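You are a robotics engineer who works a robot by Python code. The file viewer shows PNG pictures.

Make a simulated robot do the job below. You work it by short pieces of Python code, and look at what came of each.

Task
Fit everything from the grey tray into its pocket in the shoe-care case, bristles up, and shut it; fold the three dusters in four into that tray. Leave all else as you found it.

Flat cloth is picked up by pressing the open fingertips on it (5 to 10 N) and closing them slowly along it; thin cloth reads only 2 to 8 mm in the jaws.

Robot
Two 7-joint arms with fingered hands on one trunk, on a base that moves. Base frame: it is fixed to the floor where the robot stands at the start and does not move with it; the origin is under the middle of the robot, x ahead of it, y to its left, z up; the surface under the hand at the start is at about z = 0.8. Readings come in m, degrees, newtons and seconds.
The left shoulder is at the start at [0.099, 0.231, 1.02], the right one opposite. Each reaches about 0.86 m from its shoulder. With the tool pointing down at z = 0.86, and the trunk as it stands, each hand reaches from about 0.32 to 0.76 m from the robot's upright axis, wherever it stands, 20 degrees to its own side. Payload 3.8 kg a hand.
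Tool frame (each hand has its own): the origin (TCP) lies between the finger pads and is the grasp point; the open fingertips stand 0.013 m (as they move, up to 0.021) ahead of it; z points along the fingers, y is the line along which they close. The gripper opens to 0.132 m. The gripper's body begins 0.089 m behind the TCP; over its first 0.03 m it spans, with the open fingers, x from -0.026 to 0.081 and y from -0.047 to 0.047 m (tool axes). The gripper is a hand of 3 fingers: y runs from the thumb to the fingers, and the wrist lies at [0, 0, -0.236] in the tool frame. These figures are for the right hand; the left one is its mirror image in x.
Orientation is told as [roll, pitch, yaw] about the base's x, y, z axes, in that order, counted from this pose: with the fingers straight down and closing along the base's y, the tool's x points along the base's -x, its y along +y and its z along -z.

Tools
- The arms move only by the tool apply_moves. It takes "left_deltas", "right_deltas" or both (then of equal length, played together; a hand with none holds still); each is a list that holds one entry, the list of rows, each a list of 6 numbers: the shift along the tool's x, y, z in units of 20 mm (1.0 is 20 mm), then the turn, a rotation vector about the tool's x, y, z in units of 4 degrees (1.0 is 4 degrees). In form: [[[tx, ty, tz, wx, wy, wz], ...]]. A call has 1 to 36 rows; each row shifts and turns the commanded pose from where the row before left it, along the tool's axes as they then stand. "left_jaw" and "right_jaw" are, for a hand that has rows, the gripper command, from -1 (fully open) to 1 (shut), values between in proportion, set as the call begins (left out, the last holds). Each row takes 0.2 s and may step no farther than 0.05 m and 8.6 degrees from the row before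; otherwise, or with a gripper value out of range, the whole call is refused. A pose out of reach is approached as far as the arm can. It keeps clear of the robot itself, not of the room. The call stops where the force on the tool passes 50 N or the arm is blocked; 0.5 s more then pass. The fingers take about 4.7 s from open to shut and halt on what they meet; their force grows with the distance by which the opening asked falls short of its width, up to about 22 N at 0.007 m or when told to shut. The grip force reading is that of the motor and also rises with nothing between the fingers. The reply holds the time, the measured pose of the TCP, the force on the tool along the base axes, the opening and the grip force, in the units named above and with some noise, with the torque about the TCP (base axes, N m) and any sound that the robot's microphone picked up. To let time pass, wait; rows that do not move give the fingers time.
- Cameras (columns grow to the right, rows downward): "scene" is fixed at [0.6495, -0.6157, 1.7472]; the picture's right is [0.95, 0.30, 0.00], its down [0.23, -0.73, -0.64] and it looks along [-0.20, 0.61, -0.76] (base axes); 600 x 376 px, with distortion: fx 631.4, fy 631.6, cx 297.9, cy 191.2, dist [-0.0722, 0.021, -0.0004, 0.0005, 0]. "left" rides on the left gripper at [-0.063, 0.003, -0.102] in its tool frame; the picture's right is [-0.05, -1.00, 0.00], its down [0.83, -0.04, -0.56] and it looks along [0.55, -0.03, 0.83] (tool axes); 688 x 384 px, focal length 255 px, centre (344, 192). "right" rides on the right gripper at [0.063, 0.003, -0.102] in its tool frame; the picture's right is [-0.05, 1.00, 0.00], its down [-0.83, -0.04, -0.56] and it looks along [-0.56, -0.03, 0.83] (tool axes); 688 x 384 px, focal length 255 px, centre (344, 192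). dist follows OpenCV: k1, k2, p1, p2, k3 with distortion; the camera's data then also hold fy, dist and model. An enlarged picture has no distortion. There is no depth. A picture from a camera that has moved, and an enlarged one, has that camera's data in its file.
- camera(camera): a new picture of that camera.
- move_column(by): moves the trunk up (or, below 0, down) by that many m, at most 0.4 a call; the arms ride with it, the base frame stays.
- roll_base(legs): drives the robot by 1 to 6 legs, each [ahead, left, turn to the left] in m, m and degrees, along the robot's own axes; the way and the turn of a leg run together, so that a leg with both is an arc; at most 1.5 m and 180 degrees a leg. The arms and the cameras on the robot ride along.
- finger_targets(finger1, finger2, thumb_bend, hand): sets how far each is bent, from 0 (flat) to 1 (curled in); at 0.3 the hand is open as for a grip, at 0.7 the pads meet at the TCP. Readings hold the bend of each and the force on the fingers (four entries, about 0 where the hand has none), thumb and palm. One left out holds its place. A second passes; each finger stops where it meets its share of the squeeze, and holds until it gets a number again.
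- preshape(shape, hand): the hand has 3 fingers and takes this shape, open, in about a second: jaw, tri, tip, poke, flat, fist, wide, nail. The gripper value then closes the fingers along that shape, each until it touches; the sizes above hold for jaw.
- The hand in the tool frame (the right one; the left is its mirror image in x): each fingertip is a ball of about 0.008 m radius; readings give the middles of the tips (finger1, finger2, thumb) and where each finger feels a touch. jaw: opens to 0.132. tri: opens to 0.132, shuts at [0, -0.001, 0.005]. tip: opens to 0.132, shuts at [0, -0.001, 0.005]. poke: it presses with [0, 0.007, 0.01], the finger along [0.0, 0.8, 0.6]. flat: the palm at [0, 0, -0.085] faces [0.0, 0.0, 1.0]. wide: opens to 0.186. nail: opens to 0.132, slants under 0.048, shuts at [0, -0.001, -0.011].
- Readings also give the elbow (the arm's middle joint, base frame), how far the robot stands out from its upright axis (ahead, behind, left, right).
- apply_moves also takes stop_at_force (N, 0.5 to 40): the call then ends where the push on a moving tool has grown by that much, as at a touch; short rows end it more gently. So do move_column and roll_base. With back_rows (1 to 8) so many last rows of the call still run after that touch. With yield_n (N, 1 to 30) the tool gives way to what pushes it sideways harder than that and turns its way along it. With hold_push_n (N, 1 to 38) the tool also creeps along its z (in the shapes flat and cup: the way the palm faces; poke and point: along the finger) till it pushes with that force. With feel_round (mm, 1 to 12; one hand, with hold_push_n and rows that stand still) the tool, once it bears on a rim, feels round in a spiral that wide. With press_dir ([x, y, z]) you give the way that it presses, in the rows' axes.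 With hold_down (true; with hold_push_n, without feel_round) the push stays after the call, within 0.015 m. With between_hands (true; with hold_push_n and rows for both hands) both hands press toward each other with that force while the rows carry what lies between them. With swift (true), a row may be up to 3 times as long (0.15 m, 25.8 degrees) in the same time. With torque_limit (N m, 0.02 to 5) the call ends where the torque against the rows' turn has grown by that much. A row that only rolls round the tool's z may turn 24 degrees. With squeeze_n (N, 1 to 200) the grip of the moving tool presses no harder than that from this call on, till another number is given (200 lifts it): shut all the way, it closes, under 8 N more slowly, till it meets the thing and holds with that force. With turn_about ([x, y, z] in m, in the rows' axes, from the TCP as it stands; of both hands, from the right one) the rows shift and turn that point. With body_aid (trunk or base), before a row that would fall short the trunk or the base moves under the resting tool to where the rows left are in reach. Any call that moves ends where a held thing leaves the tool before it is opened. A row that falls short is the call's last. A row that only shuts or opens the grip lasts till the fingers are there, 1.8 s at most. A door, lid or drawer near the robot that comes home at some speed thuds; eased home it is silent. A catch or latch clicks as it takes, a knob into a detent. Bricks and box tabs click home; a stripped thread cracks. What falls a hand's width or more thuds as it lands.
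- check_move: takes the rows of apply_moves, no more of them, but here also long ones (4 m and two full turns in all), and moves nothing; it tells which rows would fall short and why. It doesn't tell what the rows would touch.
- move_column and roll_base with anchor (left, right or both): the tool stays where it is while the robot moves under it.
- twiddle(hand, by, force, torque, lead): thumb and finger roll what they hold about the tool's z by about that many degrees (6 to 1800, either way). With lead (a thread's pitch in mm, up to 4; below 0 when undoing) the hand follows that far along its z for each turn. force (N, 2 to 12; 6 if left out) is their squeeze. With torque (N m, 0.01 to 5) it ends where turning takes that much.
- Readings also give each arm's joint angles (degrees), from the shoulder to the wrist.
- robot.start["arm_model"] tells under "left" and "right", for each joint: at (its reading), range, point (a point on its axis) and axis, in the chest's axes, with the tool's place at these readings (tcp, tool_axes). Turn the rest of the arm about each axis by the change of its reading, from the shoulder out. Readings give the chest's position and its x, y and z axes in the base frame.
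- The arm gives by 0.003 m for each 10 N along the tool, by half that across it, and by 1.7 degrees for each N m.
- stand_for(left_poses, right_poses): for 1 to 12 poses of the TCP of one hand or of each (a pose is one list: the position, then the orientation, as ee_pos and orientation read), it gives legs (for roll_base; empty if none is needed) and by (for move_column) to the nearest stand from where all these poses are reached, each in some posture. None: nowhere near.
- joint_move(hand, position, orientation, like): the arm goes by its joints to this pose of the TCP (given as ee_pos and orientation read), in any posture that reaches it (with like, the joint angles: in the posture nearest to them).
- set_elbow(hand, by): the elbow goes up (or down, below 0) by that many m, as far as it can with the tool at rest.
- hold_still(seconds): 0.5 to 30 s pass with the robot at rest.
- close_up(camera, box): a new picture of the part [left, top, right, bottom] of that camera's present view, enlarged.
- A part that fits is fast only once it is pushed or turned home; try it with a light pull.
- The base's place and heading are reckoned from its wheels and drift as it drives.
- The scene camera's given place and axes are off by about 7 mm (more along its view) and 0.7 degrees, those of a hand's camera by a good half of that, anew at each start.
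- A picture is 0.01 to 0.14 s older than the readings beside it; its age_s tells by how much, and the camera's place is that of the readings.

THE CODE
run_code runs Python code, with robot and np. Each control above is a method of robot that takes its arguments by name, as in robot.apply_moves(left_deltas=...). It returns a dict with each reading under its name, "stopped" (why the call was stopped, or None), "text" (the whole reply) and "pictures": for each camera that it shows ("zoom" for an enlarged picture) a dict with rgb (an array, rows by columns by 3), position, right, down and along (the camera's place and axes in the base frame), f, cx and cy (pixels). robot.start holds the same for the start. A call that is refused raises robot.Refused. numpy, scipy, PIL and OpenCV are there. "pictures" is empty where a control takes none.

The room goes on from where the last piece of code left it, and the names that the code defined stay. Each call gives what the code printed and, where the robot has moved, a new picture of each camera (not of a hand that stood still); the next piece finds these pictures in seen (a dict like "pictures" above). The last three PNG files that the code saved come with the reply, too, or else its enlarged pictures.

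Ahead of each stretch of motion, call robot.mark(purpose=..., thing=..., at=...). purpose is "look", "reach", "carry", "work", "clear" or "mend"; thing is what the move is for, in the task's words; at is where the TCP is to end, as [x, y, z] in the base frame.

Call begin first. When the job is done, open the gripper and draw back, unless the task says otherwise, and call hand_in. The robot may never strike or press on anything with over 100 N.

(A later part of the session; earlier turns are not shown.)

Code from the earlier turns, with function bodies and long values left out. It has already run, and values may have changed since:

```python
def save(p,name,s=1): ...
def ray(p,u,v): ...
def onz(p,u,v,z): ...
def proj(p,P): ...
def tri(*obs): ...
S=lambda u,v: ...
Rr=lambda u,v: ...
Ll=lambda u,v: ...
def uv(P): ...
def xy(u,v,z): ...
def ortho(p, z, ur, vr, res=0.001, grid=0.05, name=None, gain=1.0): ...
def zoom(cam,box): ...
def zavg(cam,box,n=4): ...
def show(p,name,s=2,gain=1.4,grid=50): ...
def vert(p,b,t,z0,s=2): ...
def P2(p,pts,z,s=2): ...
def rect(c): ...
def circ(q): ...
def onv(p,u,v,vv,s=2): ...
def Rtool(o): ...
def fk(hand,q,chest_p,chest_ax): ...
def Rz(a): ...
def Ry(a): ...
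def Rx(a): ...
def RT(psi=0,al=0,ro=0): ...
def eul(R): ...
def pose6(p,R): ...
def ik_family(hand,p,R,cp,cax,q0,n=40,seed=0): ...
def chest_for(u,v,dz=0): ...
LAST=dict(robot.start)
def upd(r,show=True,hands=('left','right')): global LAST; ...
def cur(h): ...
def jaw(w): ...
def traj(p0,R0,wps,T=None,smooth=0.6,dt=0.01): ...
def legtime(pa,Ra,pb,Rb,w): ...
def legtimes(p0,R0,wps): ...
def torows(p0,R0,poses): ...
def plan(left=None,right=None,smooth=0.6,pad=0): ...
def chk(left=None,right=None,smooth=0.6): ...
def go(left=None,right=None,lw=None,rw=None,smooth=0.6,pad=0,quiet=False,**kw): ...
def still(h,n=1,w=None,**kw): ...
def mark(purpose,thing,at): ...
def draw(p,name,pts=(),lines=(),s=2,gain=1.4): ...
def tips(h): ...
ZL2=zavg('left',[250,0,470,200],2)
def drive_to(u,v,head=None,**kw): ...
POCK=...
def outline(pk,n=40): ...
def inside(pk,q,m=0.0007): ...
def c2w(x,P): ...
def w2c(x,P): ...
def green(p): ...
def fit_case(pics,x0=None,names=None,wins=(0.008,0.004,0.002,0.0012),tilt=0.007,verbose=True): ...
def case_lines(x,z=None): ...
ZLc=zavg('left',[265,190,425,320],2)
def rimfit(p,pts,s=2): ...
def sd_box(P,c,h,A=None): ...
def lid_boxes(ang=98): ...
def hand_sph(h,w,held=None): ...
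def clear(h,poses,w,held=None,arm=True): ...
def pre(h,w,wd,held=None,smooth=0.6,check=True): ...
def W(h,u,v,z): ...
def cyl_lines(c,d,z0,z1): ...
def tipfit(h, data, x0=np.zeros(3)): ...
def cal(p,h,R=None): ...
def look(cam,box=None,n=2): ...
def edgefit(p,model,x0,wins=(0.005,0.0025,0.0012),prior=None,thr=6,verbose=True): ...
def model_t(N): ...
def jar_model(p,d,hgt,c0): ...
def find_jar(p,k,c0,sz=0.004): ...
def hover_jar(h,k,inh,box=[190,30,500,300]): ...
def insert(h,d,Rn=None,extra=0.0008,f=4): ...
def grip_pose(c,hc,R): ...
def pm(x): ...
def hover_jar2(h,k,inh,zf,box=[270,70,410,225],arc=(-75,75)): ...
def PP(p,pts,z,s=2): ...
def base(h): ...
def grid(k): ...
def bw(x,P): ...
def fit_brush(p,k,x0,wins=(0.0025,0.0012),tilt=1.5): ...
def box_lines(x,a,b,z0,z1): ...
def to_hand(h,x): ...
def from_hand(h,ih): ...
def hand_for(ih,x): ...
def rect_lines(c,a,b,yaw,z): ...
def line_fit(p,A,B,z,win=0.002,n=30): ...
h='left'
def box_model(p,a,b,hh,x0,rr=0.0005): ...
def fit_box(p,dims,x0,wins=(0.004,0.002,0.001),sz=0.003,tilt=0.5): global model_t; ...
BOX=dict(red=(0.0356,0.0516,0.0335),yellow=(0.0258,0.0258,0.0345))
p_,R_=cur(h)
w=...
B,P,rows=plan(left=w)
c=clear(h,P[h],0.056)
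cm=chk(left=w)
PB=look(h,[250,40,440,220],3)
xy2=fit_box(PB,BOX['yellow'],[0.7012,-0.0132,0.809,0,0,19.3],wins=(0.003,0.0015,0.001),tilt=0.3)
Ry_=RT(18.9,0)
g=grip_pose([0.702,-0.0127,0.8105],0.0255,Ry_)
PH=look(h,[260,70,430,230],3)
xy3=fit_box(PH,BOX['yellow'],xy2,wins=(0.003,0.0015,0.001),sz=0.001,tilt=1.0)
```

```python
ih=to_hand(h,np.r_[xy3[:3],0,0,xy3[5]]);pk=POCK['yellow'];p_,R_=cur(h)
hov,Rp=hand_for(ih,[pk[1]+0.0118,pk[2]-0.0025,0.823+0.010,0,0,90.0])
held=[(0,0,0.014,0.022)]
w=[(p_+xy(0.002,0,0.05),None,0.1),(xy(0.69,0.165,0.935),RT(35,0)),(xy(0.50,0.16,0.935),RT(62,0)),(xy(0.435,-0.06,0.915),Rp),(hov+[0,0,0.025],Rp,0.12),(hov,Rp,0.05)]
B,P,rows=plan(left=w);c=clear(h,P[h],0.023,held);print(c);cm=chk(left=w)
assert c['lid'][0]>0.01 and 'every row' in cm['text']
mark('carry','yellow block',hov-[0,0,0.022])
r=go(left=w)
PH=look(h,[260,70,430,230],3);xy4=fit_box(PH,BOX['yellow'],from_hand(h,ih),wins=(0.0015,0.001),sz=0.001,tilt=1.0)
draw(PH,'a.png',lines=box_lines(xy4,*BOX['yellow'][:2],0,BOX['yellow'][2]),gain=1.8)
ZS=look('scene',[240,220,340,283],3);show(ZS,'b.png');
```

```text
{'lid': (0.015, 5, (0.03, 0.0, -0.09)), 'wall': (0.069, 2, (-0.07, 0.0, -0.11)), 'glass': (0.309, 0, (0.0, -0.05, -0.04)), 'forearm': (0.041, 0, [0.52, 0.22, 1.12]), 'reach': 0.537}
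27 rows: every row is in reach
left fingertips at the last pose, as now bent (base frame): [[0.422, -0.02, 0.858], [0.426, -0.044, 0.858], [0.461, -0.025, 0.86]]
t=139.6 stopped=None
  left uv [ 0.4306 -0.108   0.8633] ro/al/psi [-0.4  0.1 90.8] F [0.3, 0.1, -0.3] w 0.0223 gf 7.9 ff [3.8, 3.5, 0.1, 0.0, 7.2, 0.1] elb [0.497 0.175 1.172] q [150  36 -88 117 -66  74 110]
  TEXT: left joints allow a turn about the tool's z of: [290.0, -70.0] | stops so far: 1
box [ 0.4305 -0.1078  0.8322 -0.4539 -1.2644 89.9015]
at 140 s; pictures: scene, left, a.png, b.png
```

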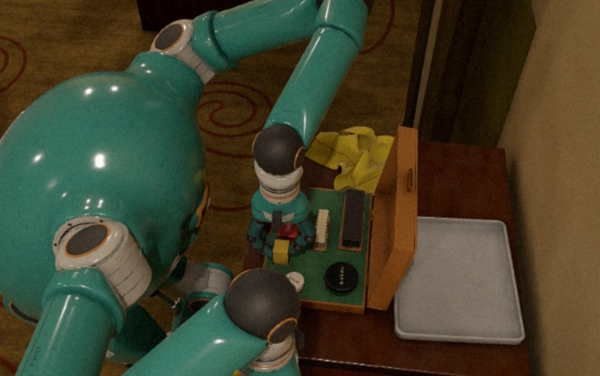

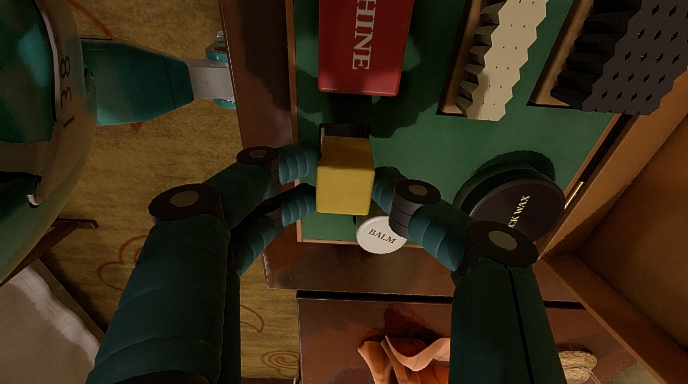

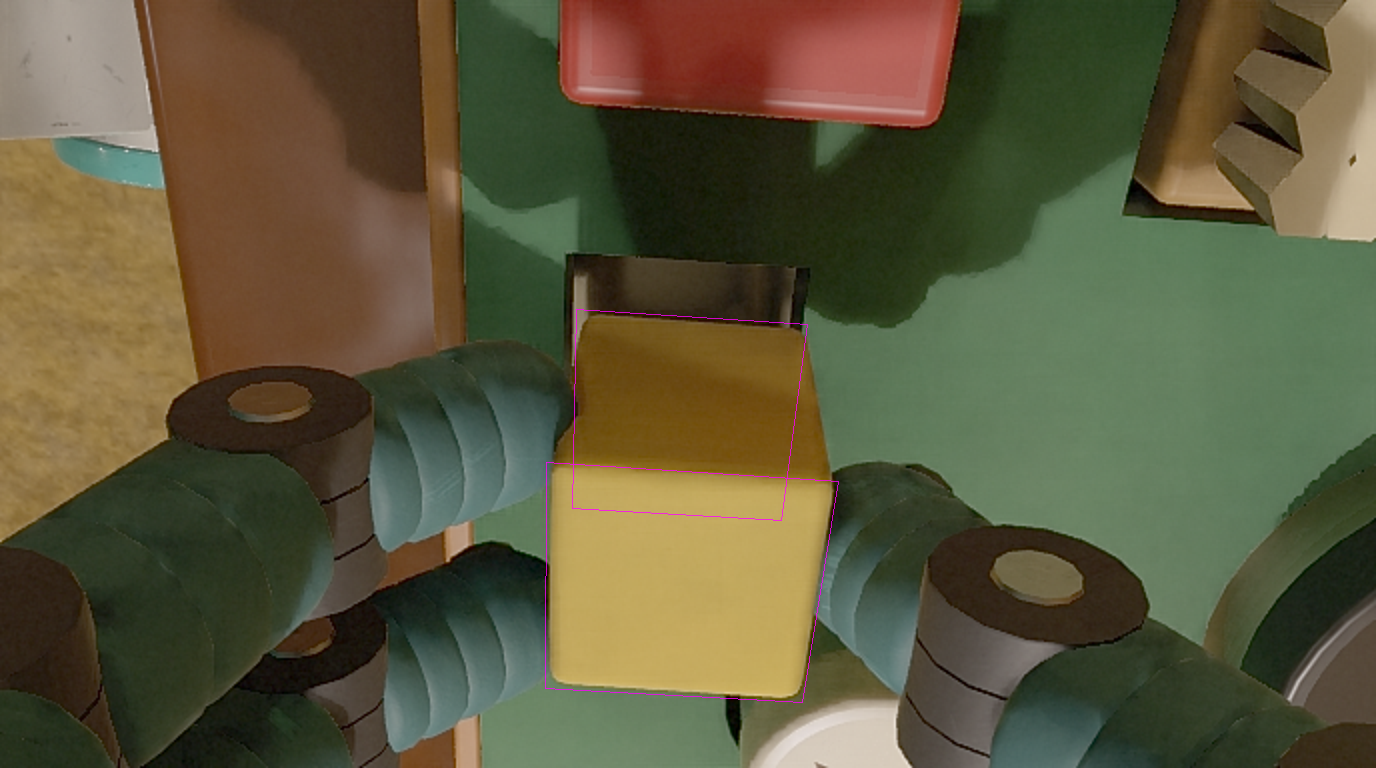

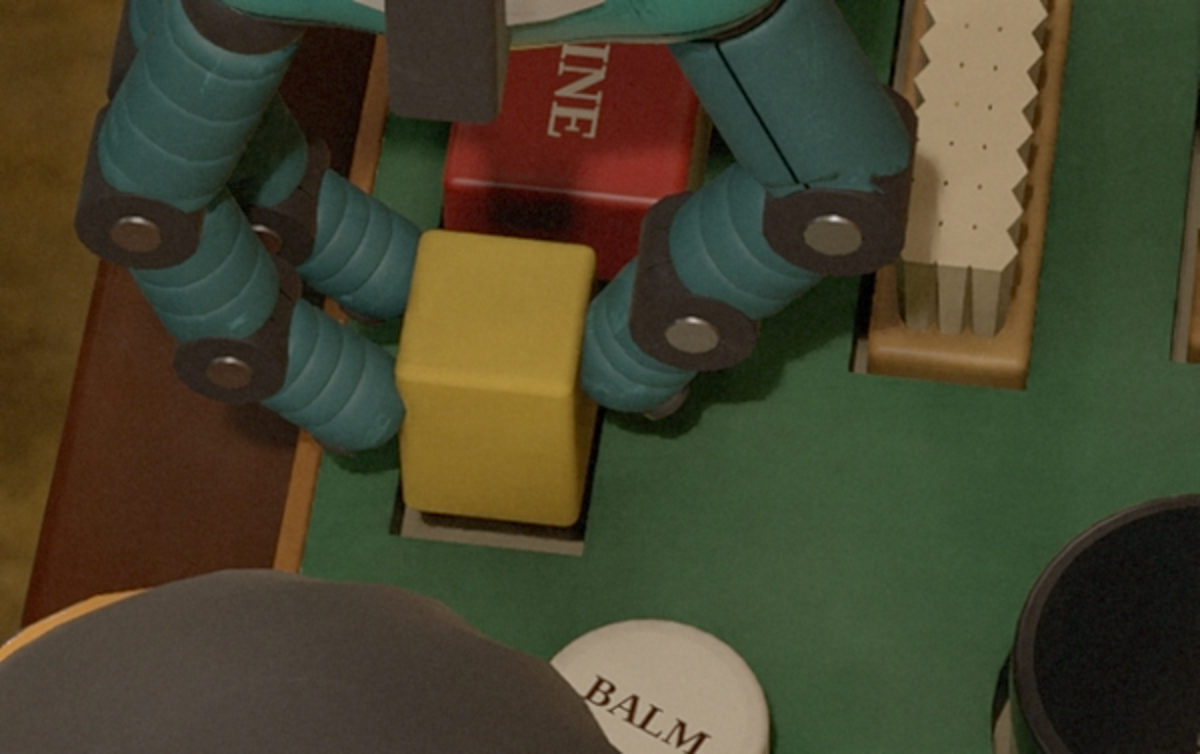

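```python
for dz in (0.006,0.008,0.010,0.012):
    pe=P2(PH,[(566,253),(811,267)],xy4[2]-dz);be=P2(PH,[(578,312),(806,326)],xy4[2])
    ps=P2(ZS,[(389,534),(583,556)],0.818);bs=P2(ZS,[(404,510),(578,528)],0.818+dz)
    print(dz,'hand: du',round((pe-be).mean(0)[0],4),'dv',round((pe-be).mean(0)[1]-0.0014,4),'len',round(np.linalg.norm(pe[0]-pe[1]),4),'yaw',round(np.degrees(np.arctan2(*((pe[1]-pe[0])[[1,0]]))),2),'| scene du',round((ps-bs).mean(0)[0],4),'dv',round((ps-bs).mean(0)[1]+0.0014,4))
```

```text
0.006 hand: du -0.0007 dv 0.0032 len 0.0279 yaw 0.39 | scene du -0.0008 dv 0.0007
0.008 hand: du -0.0006 dv 0.0025 len 0.0283 yaw 0.39 | scene du -0.001 dv 0.002
0.01 hand: du -0.0005 dv 0.0019 len 0.0287 yaw 0.39 | scene du -0.0012 dv 0.0033
0.012 hand: du -0.0004 dv 0.0012 len 0.0291 yaw 0.39 | scene du -0.0015 dv 0.0047
at 140 s; pictures: none, as the robot has not moved
```

```python
p_,R_=cur(h);mark('carry','yellow block',p_+xy(-0.0007,0.0023,-0.021))
r=insert(h,[-0.0007,0.0023,-0.0085],Rn=Rz(0.3)@R_,extra=-0.001,f=3)
show(look('scene',[240,220,340,283]),'c.png',s=1.5);show(look(h,[220,20,470,270]),'a.png',s=1.3,gain=1.7);
```

```text
t=141.4 stopped=None
  left uv [ 0.4294 -0.1055  0.8427] ro/al/psi [-0.4  0.1 90.8] F [0.3, 0.1, -0.1] w 0.0223 gf 7.9 ff [3.6, 3.5, 0.0, 0.0, 7.1, 0.0] elb [0.503 0.173 1.162] q [148  35 -90 119 -69  72 111]
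  TEXT: left joints allow a turn about the tool's z of: [290.0, -70.0] | stops so far: 1
depth below foam mm 12.1
at 141 s; pictures: scene, left, c.png, a.png
```

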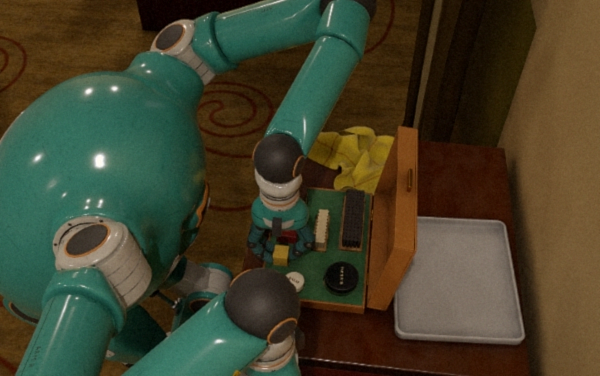

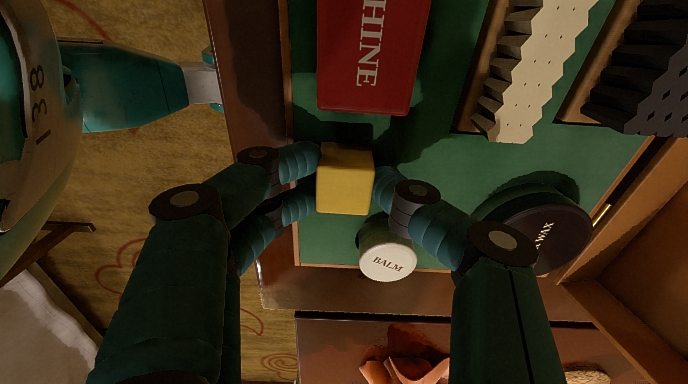

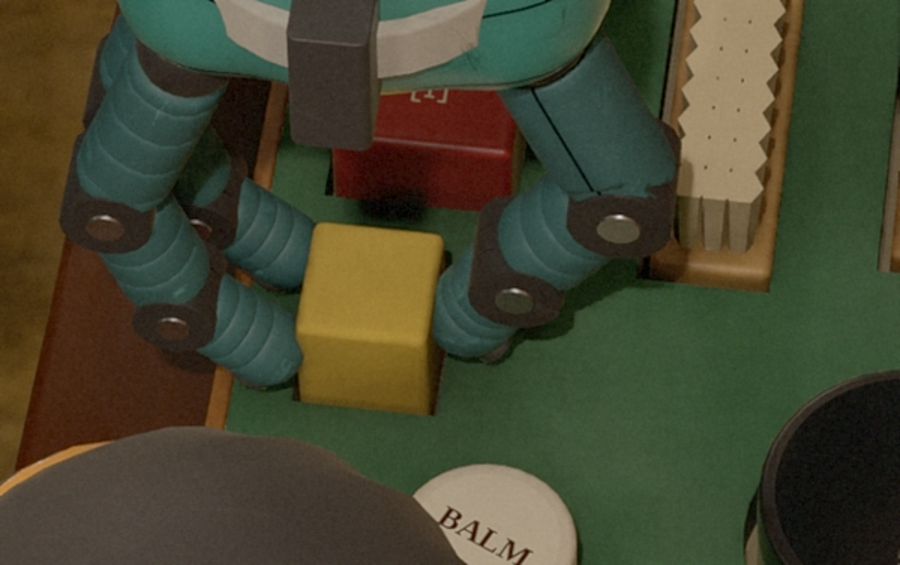

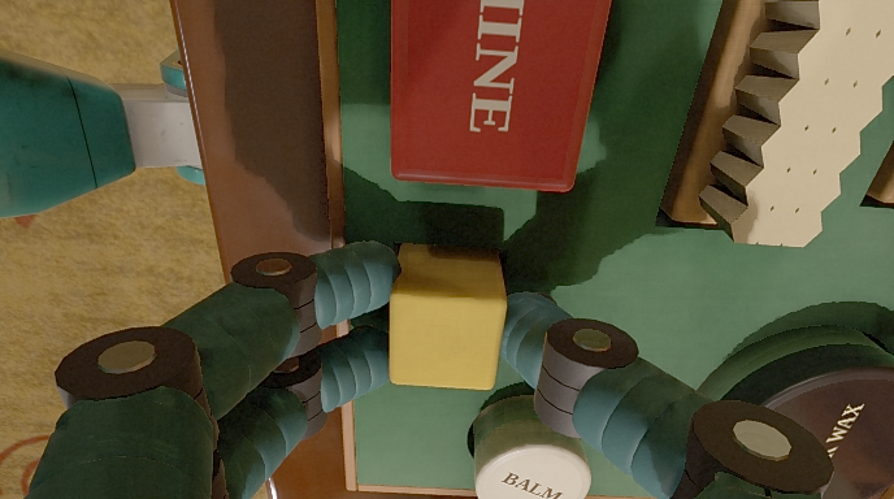

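```python
pA=cal(ZL2,'left',RT(44.9,0.2,0.1));pB=cal(ZLc,'left',RT(54.9,0.1,0.1))
print('A',uv(tri((pA,772/2,662/2),(pB,676/2,191/2))[0]),tri((pA,772/2,662/2),(pB,676/2,191/2))[1])
SY=look('scene',[295,115,405,205],3);show(SY,'a.png')
print('C',uv(onz(pA,472/2,95/2,0.808)),'B scene',uv(onz(ZS if False else SY,0,0,0.8)))
print('wall top',uv(onz(pB,640/2,158/2,0.825)),uv(onz(pB,738/2,110/2,0.825)))
```

```text
A [0.5279 0.0567 0.8375] [0.0011, 0.0011]
C [0.5684 0.2448 0.808 ] B scene [0.3557 0.2802 0.8   ]
wall top [0.5207 0.0616 0.825 ] [0.5513 0.0616 0.825 ]
at 141 s; pictures: a.png
```

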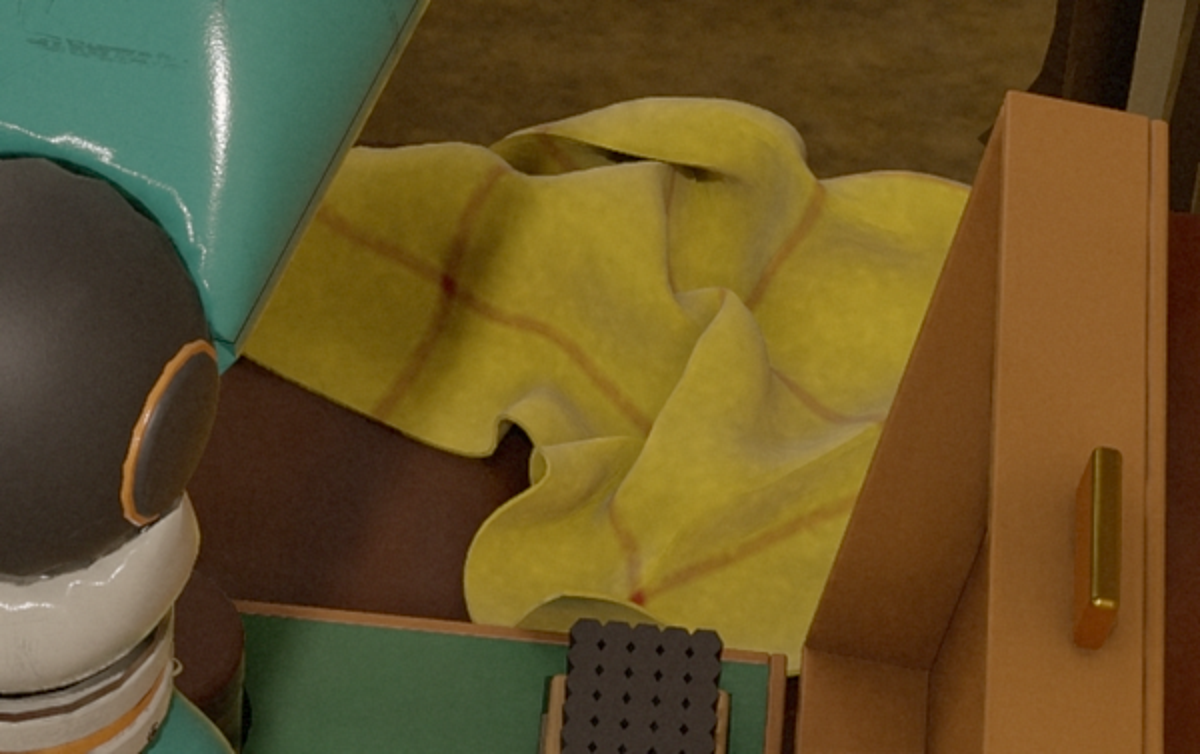

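```python
h='left';p_,R_=cur(h)
mark('clear','yellow block',p_+[0,0,0.05])
r=still(h,1,w=0.034)
Bc=P2(SY,[(450,286),(376,416)],0.802);print('crossing, edge pt (scene frame)',Bc)
gB=xy(0.472,0.172,0.82)
w=[(p_+[0,0,0.05],None,0.09),(xy(0.455,0.05,0.93),RT(15,0),0.18,42),(xy(0.465,0.16,0.915),RT(-55,0),0.18,42),(gB+[0,0,0.06],RT(-70,0),0.1,42)]
B,P,rows=plan(left=w);c=clear(h,P[h],0.034);print(c);cm=chk(left=w)
assert c['lid'][0]>0.01 and 'every row' in cm['text']
mark('reach','yellow duster',gB)
r=go(left=w)
PB=look(h,[200,20,490,260],2);show(PB,'a.png');ZS=look('scene',[255,170,405,320],3);show(ZS,'b.png',s=1.6);
```

```text
t=142.6 stopped=None
  left uv [ 0.4294 -0.1055  0.8427] ro/al/psi [-0.4  0.1 90.8] F [0.3, 0.1, 0.1] w 0.033 gf 0.0 ff [0.0, 0.1, 0.0, 0.1, 0.1, 0.0] elb [0.503 0.173 1.162] q [148  35 -90 119 -69  72 111]
  TEXT: left joints allow a turn about the tool's z of: [290.0, -70.0] | stops so far: 1
crossing, edge pt (scene frame) [[0.4823 0.19   0.802 ]
 [0.4685 0.144  0.802 ]]
{'lid': (0.069, 15, (-0.07, 0.0, -0.11)), 'wall': (0.311, 15, (-0.07, 0.0, -0.11)), 'glass': (0.335, 0, (0.0, -0.05, -0.04)), 'forearm': (0.135, 0, [0.5, 0.17, 1.16]), 'reach': 0.376}
25 rows: every row is in reach
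left fingertips at the last pose, as now bent (base frame): [[0.46, 0.257, 0.874], [0.447, 0.278, 0.875], [0.411, 0.242, 0.876]]
t=148.1 stopped=None
  left uv [0.4709 0.173  0.88  ] ro/al/psi [ -0.2   0.2 -69.7] F [0.1, 0.2, 0.0] w 0.0335 gf 0.1 ff [0.0, 0.0, 0.0, 0.0, 0.0, 0.0] elb [0.382 0.456 1.081] q [116  90 -58 138 -67  95 -82]
  TEXT: left joints allow a turn about the tool's z of: [90.0, -250.0] | stops so far: 1
at 148 s; pictures: scene, left, a.png, b.png
```

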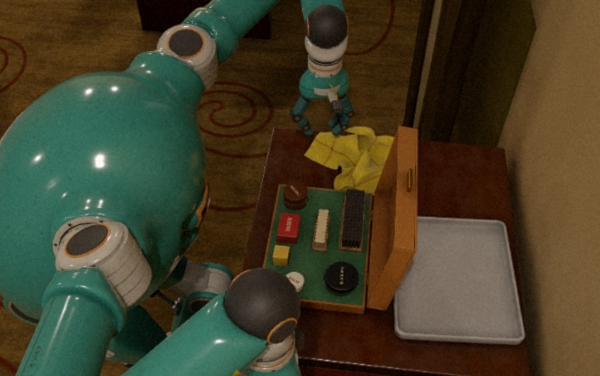

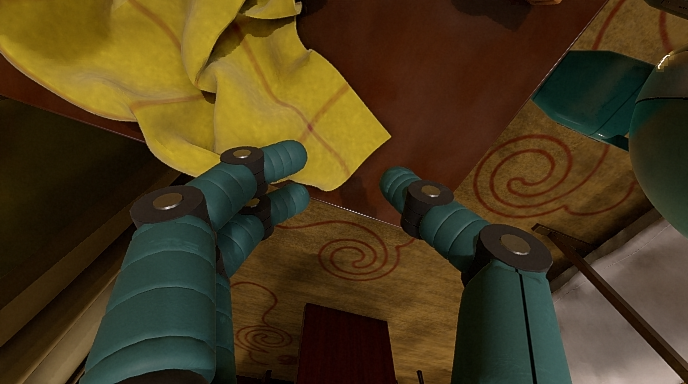

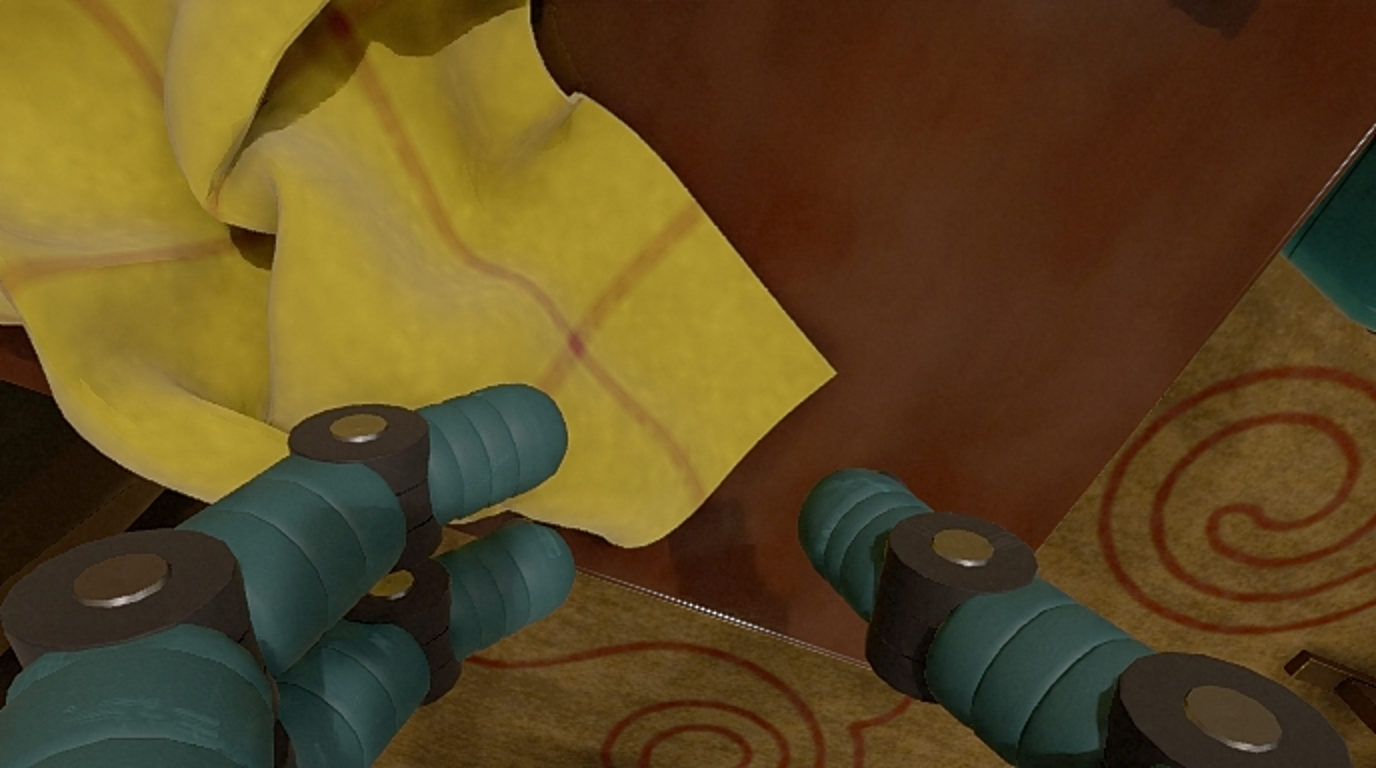

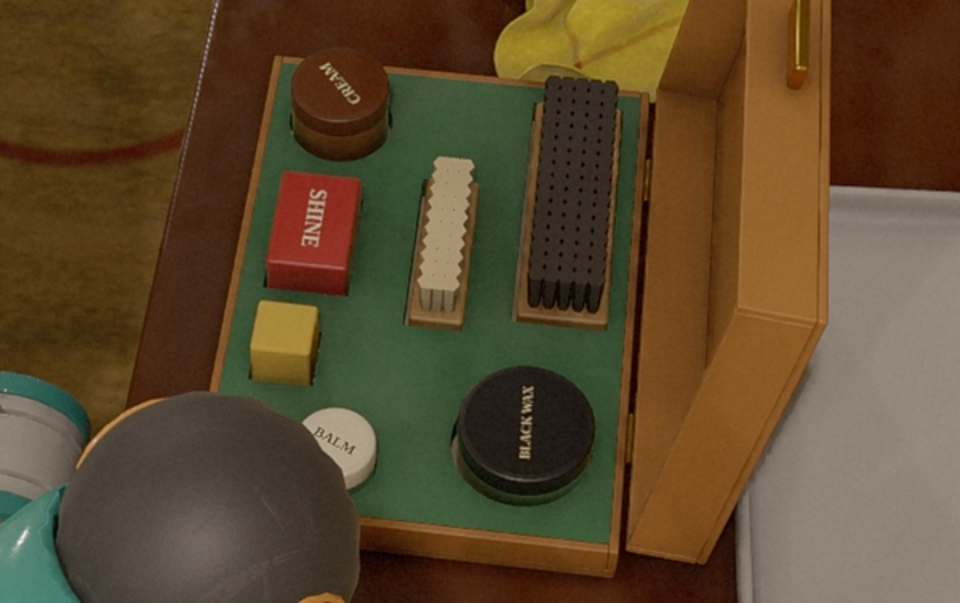

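```python
q=P2(PB,[(837,373),(575,343),(700,207),(704,500)],0.807);print(q,np.linalg.norm(q[0]-q[2]),np.linalg.norm(q[0]-q[3]),np.linalg.norm(q[0]-q[1]))
SY=look('scene',[295,115,405,205],3)
print(uv(tri((PB,575/2,343/2),(SY,450/2,286/2))[0]))
print('table edge',P2(PB,[(580,570),(865,666),(1035,552),(1376,125)],0.805))
```

```text
[[0.4382 0.1625 0.807 ]
 [0.4938 0.179  0.807 ]
 [0.4802 0.1429 0.807 ]
 [0.452  0.2039 0.807 ]] 0.04631939971752306 0.043653637685479446 0.05801154541320311
[0.4885 0.1743 0.8185]
table edge [[0.4726 0.2371 0.805 ]
 [0.387  0.2368 0.805 ]
 [0.3666 0.1855 0.805 ]
 [0.3674 0.0788 0.805 ]]
at 148 s; pictures: 340_zoom.png, 341_zoom.png, 342_zoom.png
```

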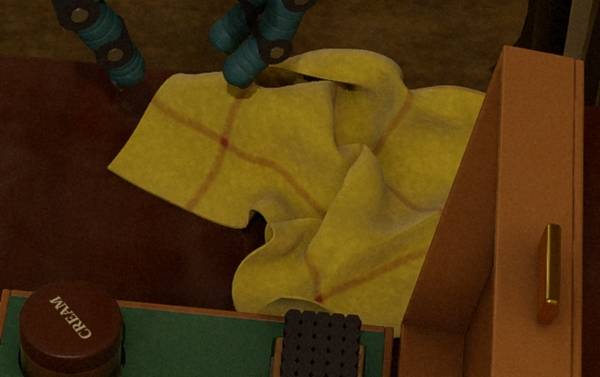

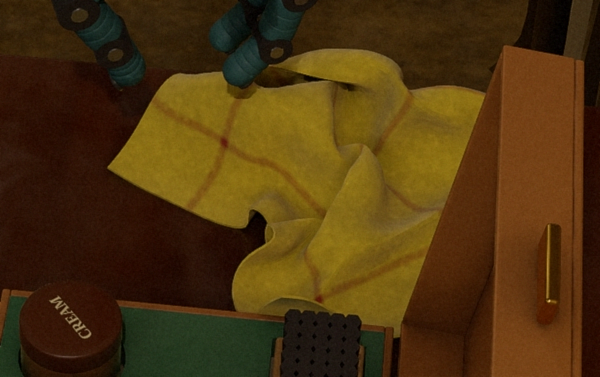

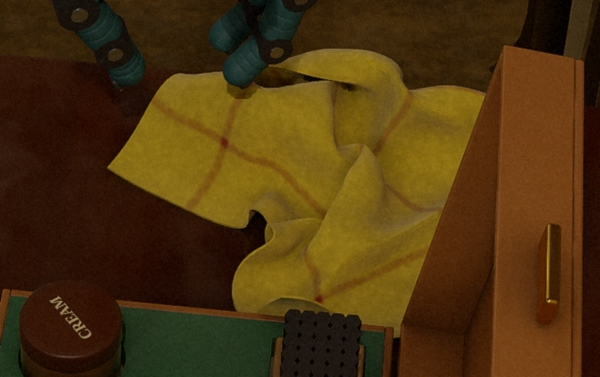

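```python
Rg=RT(-70,0);gB=xy(0.4675,0.172,0.8215)
mark('reach','yellow duster',gB)
r=go(left=[(gB+[0,0,0.015],Rg,0.08),(gB,Rg,0.04)],lw=0.030,smooth=0.4)
r=still(h,4,hold_push_n=6)
show(look(h,[230,60,460,260],1),'a.png',s=1.2)
r=still(h,8,w=0.0,hold_push_n=6,squeeze_n=12);print(LAST['left_fingertips'])
show(look(h,[230,60,460,260],2),'b.png',s=1.5);show(look('scene',[285,115,385,190],2),'c.png',s=1.5);
```

```text
t=149.6 stopped=None
  left uv [0.4674 0.1715 0.8219] ro/al/psi [  0.2  -0.1 -69.9] F [0.1, 0.1, 0.3] w 0.0315 gf 0.0 ff [0.0, 0.1, 0.0, 0.0, 0.0, 0.0] elb [0.384 0.459 1.063] q [109  90 -63 142 -78  88 -80]
  TEXT: left joints allow a turn about the tool's z of: [90.0, -250.0] | stops so far: 1
t=150.7 stopped=None
  left uv [0.4676 0.1715 0.8175] ro/al/psi [  0.4  -0.1 -69.9] F [-0.1, 0.4, 5.6] w 0.0318 gf 0.0 ff [0.1, 0.1, 0.1, 0.0, 0.0, 0.0] elb [0.385 0.459 1.061] q [108  90 -63 142 -79  87 -80]
  TEXT: left joints allow a turn about the tool's z of: [90.0, -250.0] | stops so far: 1
t=154.7 stopped=None
  left uv [0.4681 0.1711 0.8175] ro/al/psi [  0.3  -0.2 -69.9] F [-0.5, -0.7, 6.0] w 0.0 gf 12.0 ff [0.0, 0.0, 0.0, 0.0, 0.0, 0.0] elb [0.385 0.459 1.061] q [108  90 -63 142 -79  87 -80]
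  TEXT: left joints allow a turn about the tool's z of: [90.0, -250.0] | stops so far: 1
[[-0.0116, 0.0011, 0.005], [0.0118, 0.0016, 0.0042], [0.0002, -0.0011, 0.0042]]
at 155 s; pictures: scene, left, a.png, b.png, c.png
```

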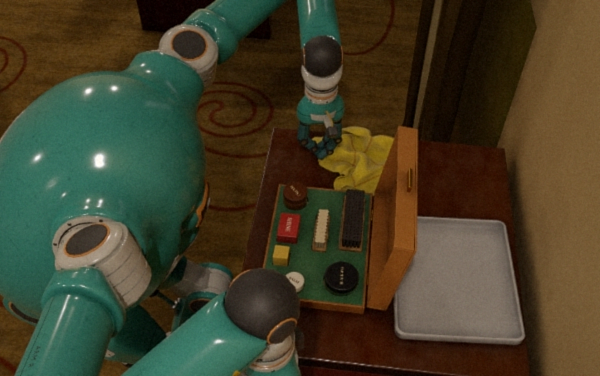

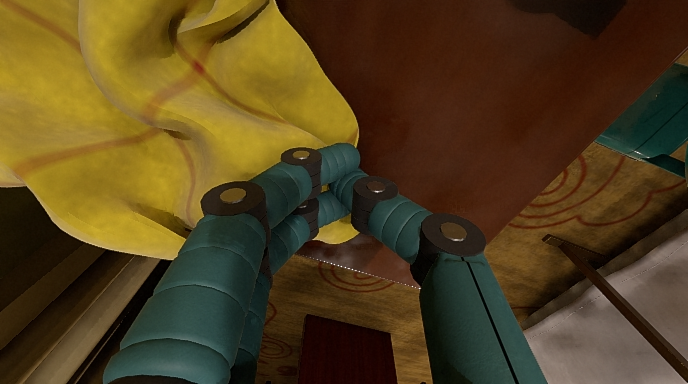

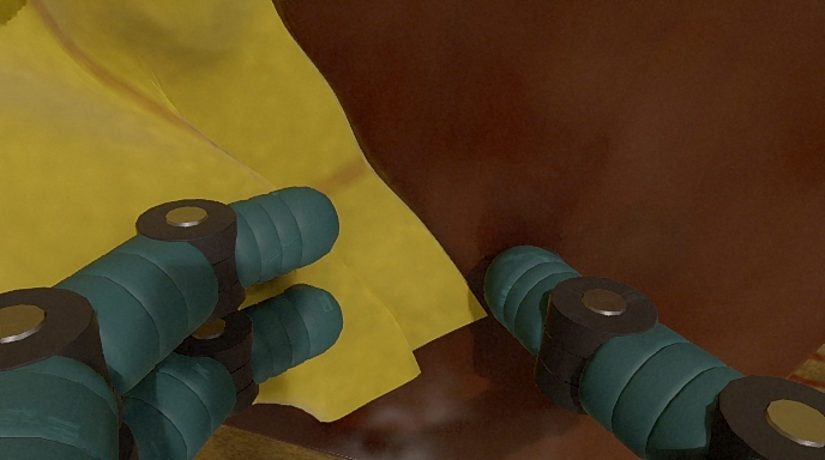

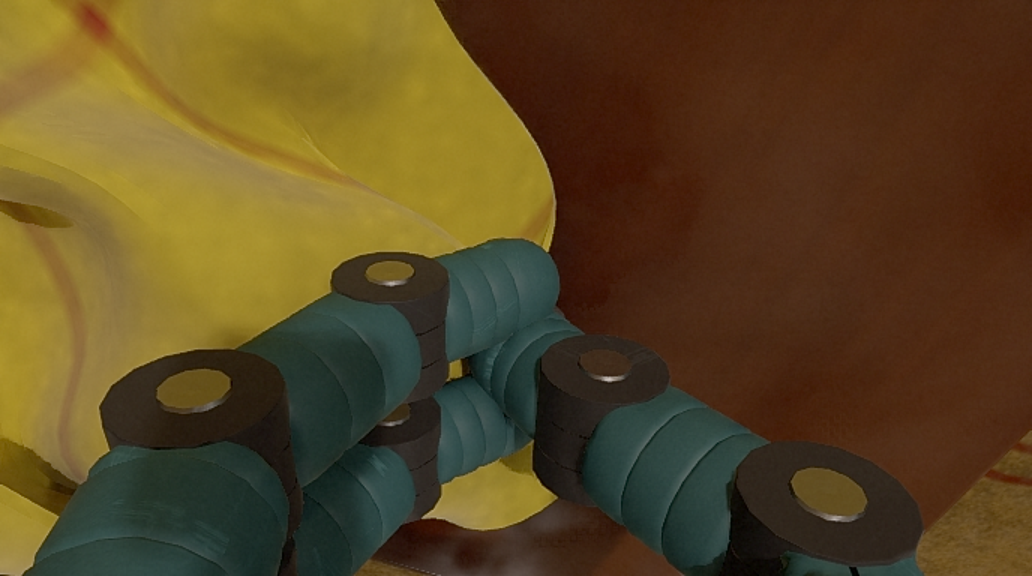

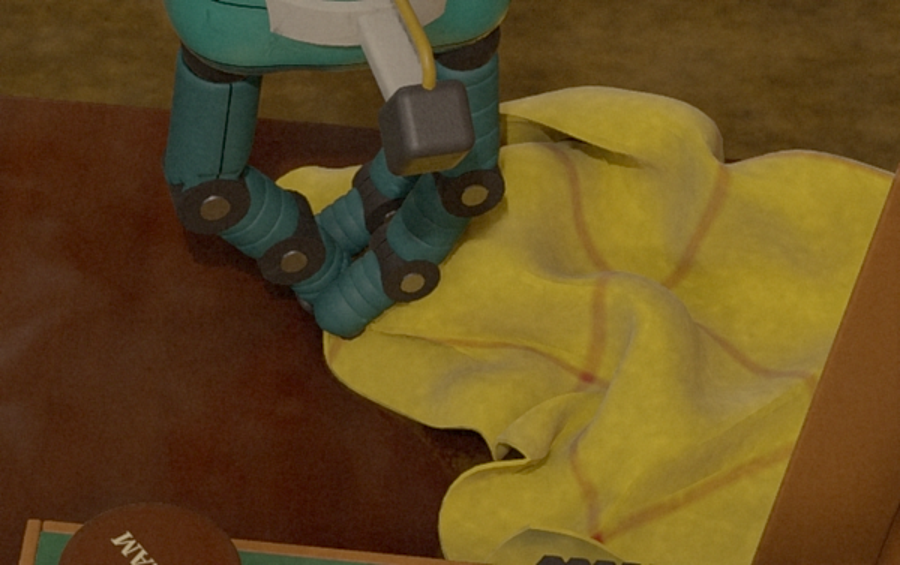

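```python
p_,R_=cur(h);mark('carry','yellow duster',p_+[0,0,0.04])
r=go(left=[(p_+[0,0,0.04],Rg,0.05)],smooth=0.4);print(LAST['left_fingertips'])
show(look(h,[230,40,460,260],2),'b.png',s=1.5);show(look('scene',[285,105,385,180],2),'c.png',s=1.5);
```

```text
t=156.4 stopped=None
  left uv [0.4676 0.1712 0.856 ] ro/al/psi [ -0.3  -0.1 -69.9] F [-0.2, 0.1, -0.3] w 0.0 gf 2.9 ff [0.1, 0.0, 0.1, 0.0, 0.0, 0.0] elb [0.383 0.457 1.074] q [112  90 -59 140 -71  92 -81]
  TEXT: left joints allow a turn about the tool's z of: [90.0, -250.0] | stops so far: 1
[[-0.0124, 0.002, 0.0048], [0.0122, 0.002, 0.0047], [0.0007, -0.0043, 0.0024]]
at 157 s; pictures: scene, left, b.png, c.png
```

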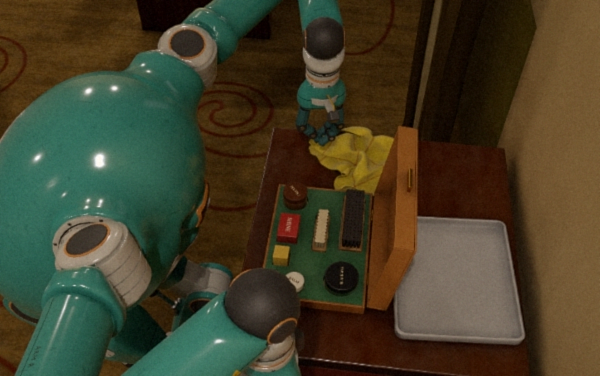

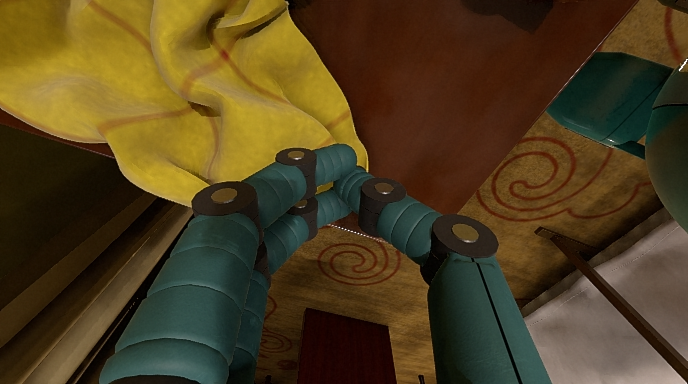

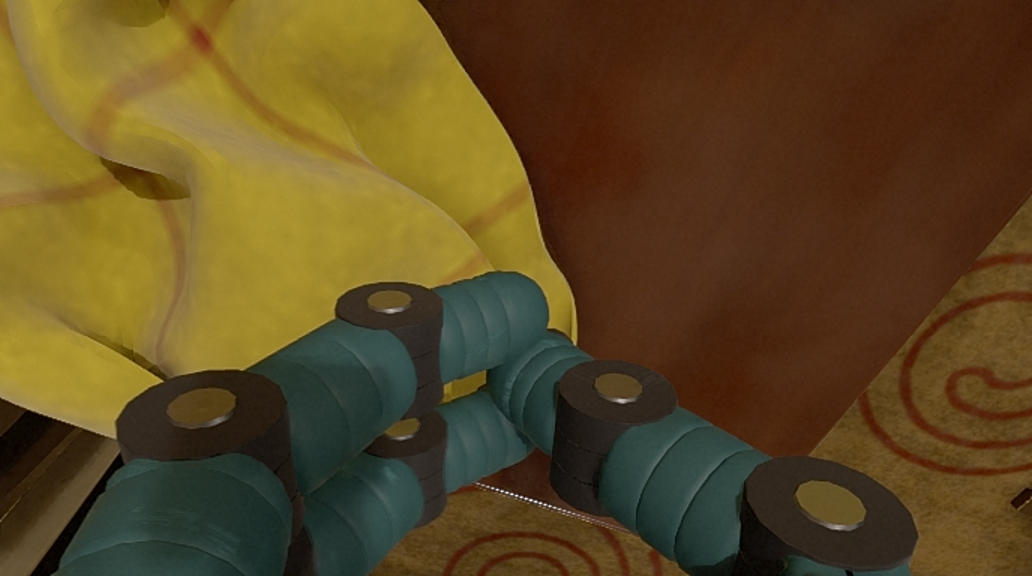

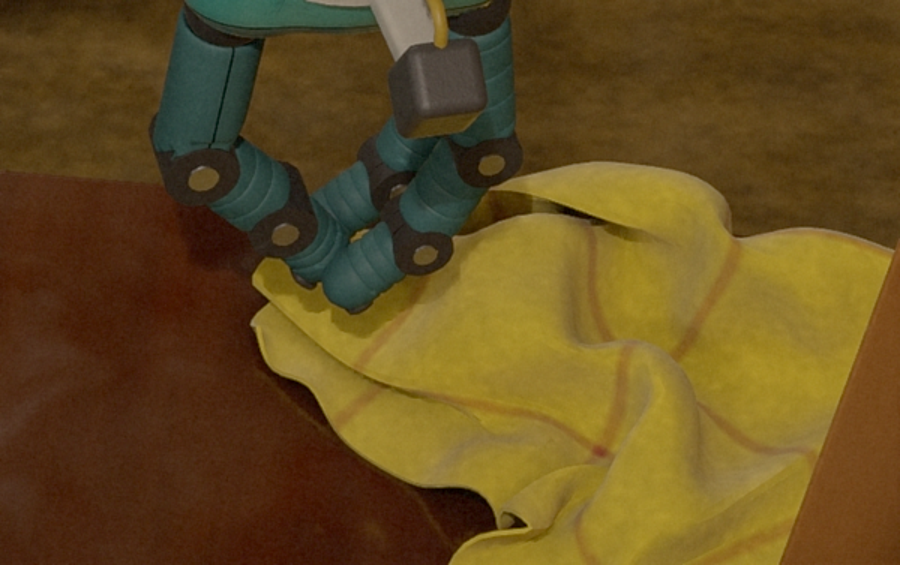

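```python
mark('mend','yellow duster',cur(h)[0])
r=still(h,1,w=0.045)
PB=look(h,[230,40,460,260],2);show(PB,'b.png');SY=look('scene',[285,115,385,180],2);show(SY,'c.png');
```

```text
t=157.6 stopped=None
  left uv [0.4677 0.1712 0.8557] ro/al/psi [ -0.3  -0.1 -69.9] F [0.1, 0.0, -0.4] w 0.046 gf 0.0 ff [0.0, 0.1, 0.0, 0.1, 0.0, 0.0] elb [0.383 0.457 1.074] q [112  90 -59 140 -71  92 -81]
  TEXT: left joints allow a turn about the tool's z of: [90.0, -250.0] | stops so far: 1
at 158 s; pictures: scene, left, b.png, c.png
```

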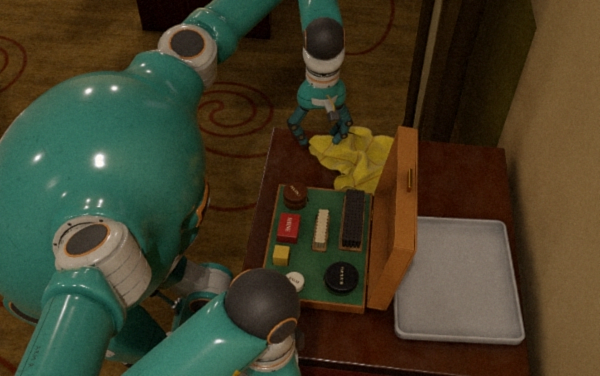

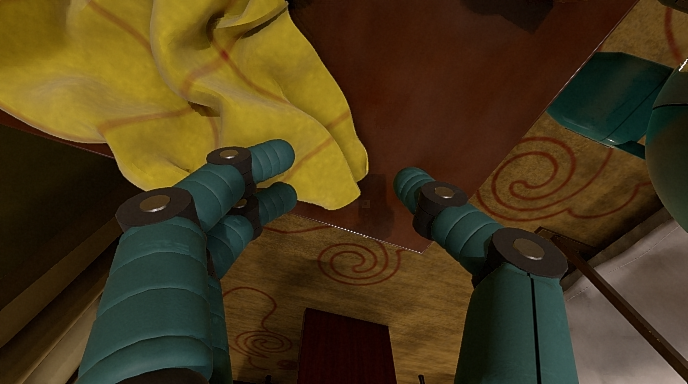

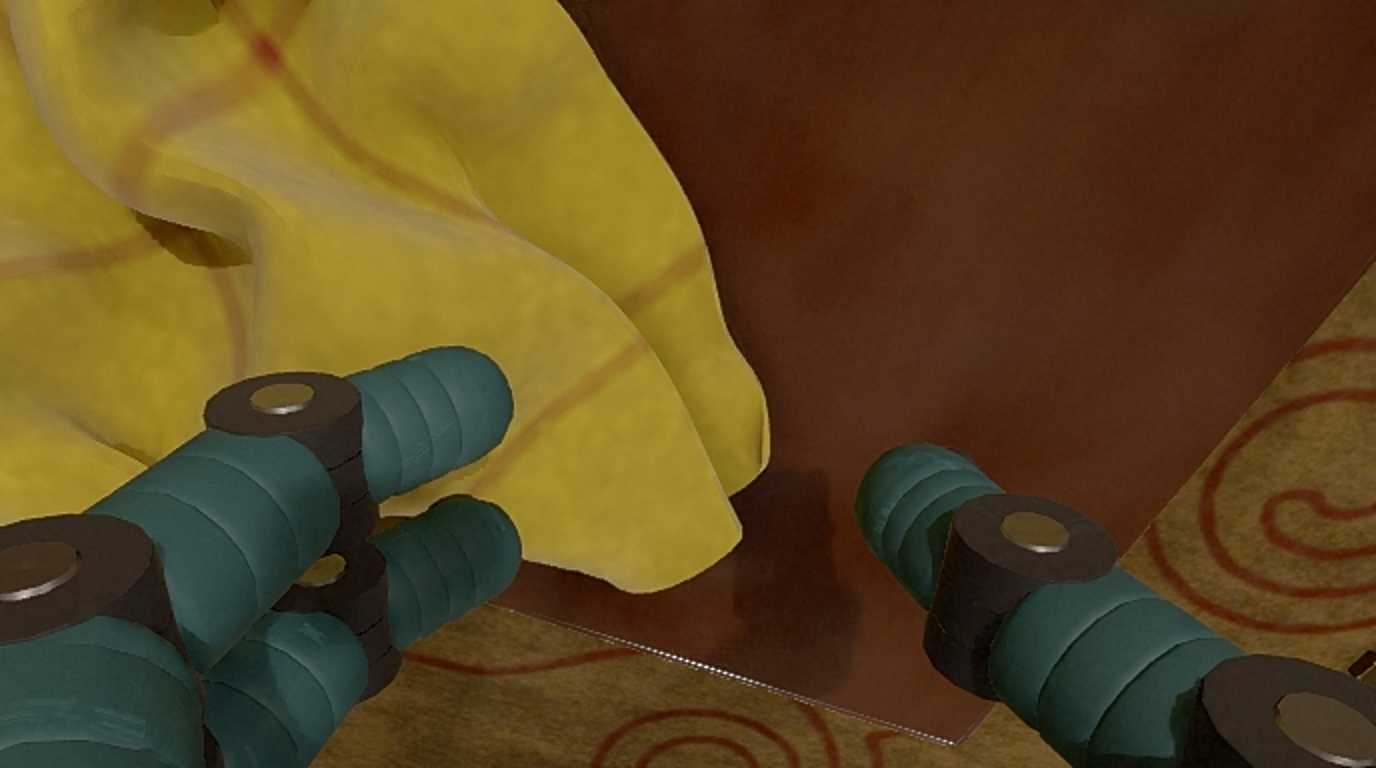

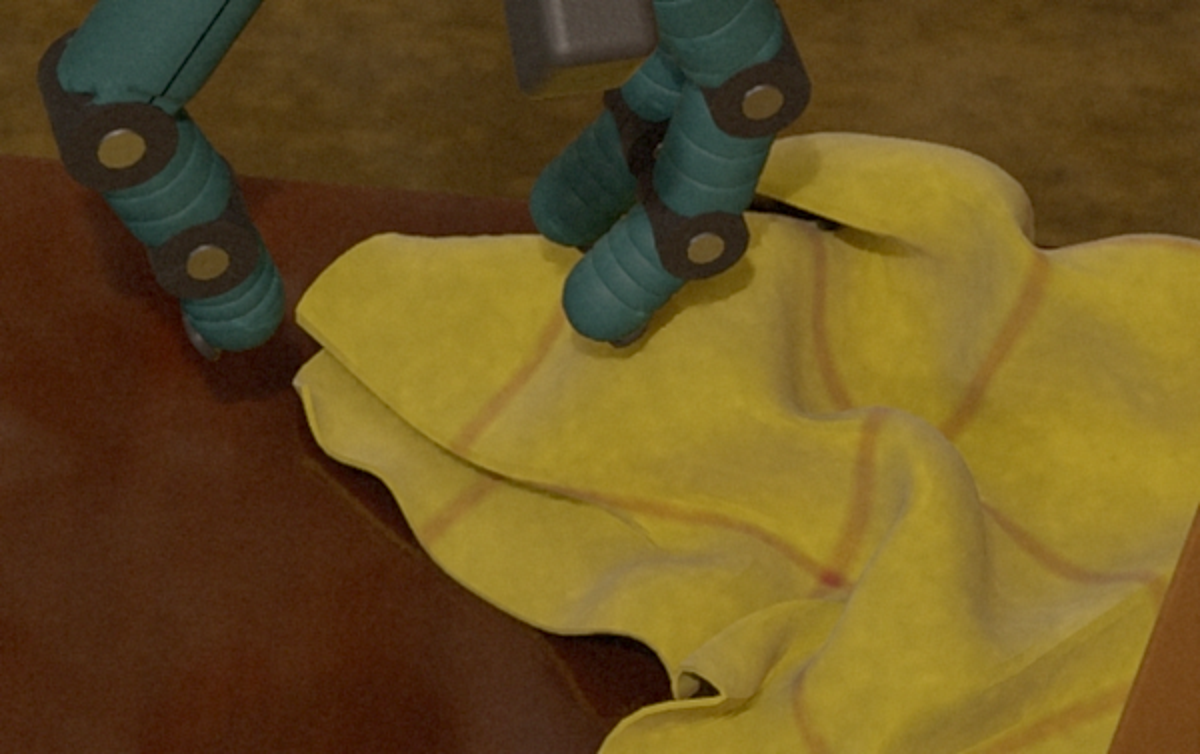

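```python
print('tip',uv(tri((PB,767/2,463/2),(SY,295/2,383/2))[0]),'fold end',uv(tri((PB,741/2,532/2),(SY,297/2,316/2))[0]),'fold/stripe',uv(tri((PB,645/2,342/2),(SY,455/2,449/2))[0]),'edge/stripe',uv(tri((PB,706/2,253/2),(SY,423/2,541/2))[0]))
q=P2(PB,[(767,463),(735,345),(706,253),(650,120)],0.807);print('BA edge',q)
q2=P2(PB,[(741,532),(690,420),(645,342),(500,228)],0.812);print('fold',q2)
print('BC edge',P2(PB,[(640,594),(525,560)],0.812))
psi=-40;Rg=RT(psi,0);c=np.array([0.4735,0.182]);yy=uv(Rg[:,1])[:2];xx=uv(Rg[:,0])[:2];t=0.021
pts=[xy(*(c-t*yy),0.807),xy(*(c+t*yy+0.012*xx),0.808),xy(*(c+t*yy-0.012*xx),0.808)]
draw(PB,'a.png',pts=pts,s=1.5);
```

```text
tip [0.4369 0.1904 0.7945] fold end [0.4342 0.2101 0.7915] fold/stripe [0.4697 0.1698 0.8053] edge/stripe [0.4656 0.1529 0.7988]
BA edge [[0.4453 0.1818 0.807 ]
 [0.4609 0.1627 0.807 ]
 [0.472  0.15   0.807 ]
 [0.4881 0.1348 0.807 ]]
fold [[0.4449 0.1951 0.812 ]
 [0.4634 0.1769 0.812 ]
 [0.4762 0.1664 0.812 ]
 [0.5041 0.1577 0.812 ]]
BC edge [[0.4573 0.2168 0.812 ]
 [0.4813 0.2177 0.812 ]]
at 158 s; pictures: a.png
```

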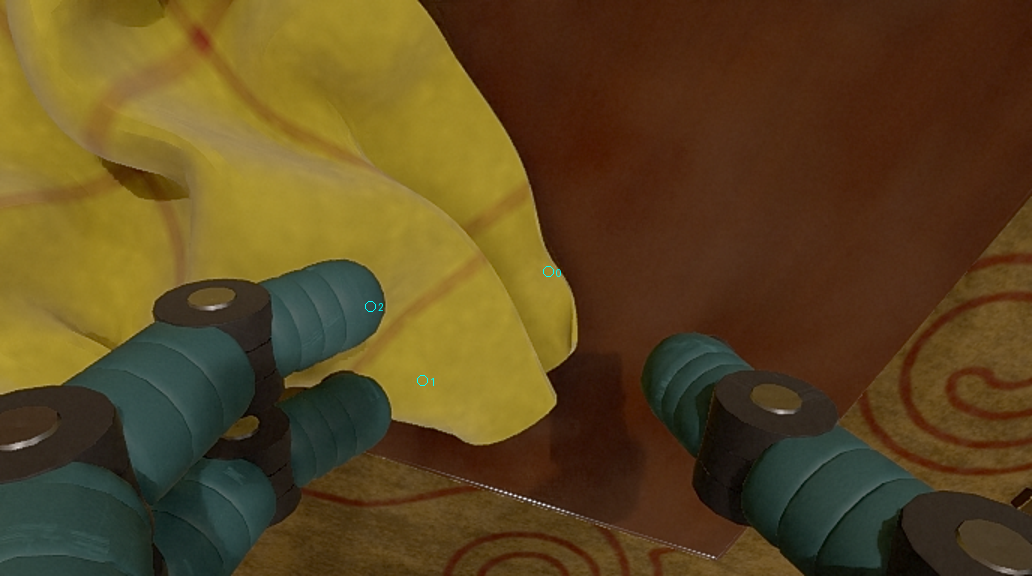

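```python
PC=look(h,[0,0,260,230],2);show(PC,'a.png');SY=look('scene',[300,112,400,180],3);show(SY,'b.png');show(ZL2,'c.png',s=1.4);
```

```text
at 158 s; pictures: a.png, b.png, c.png
```

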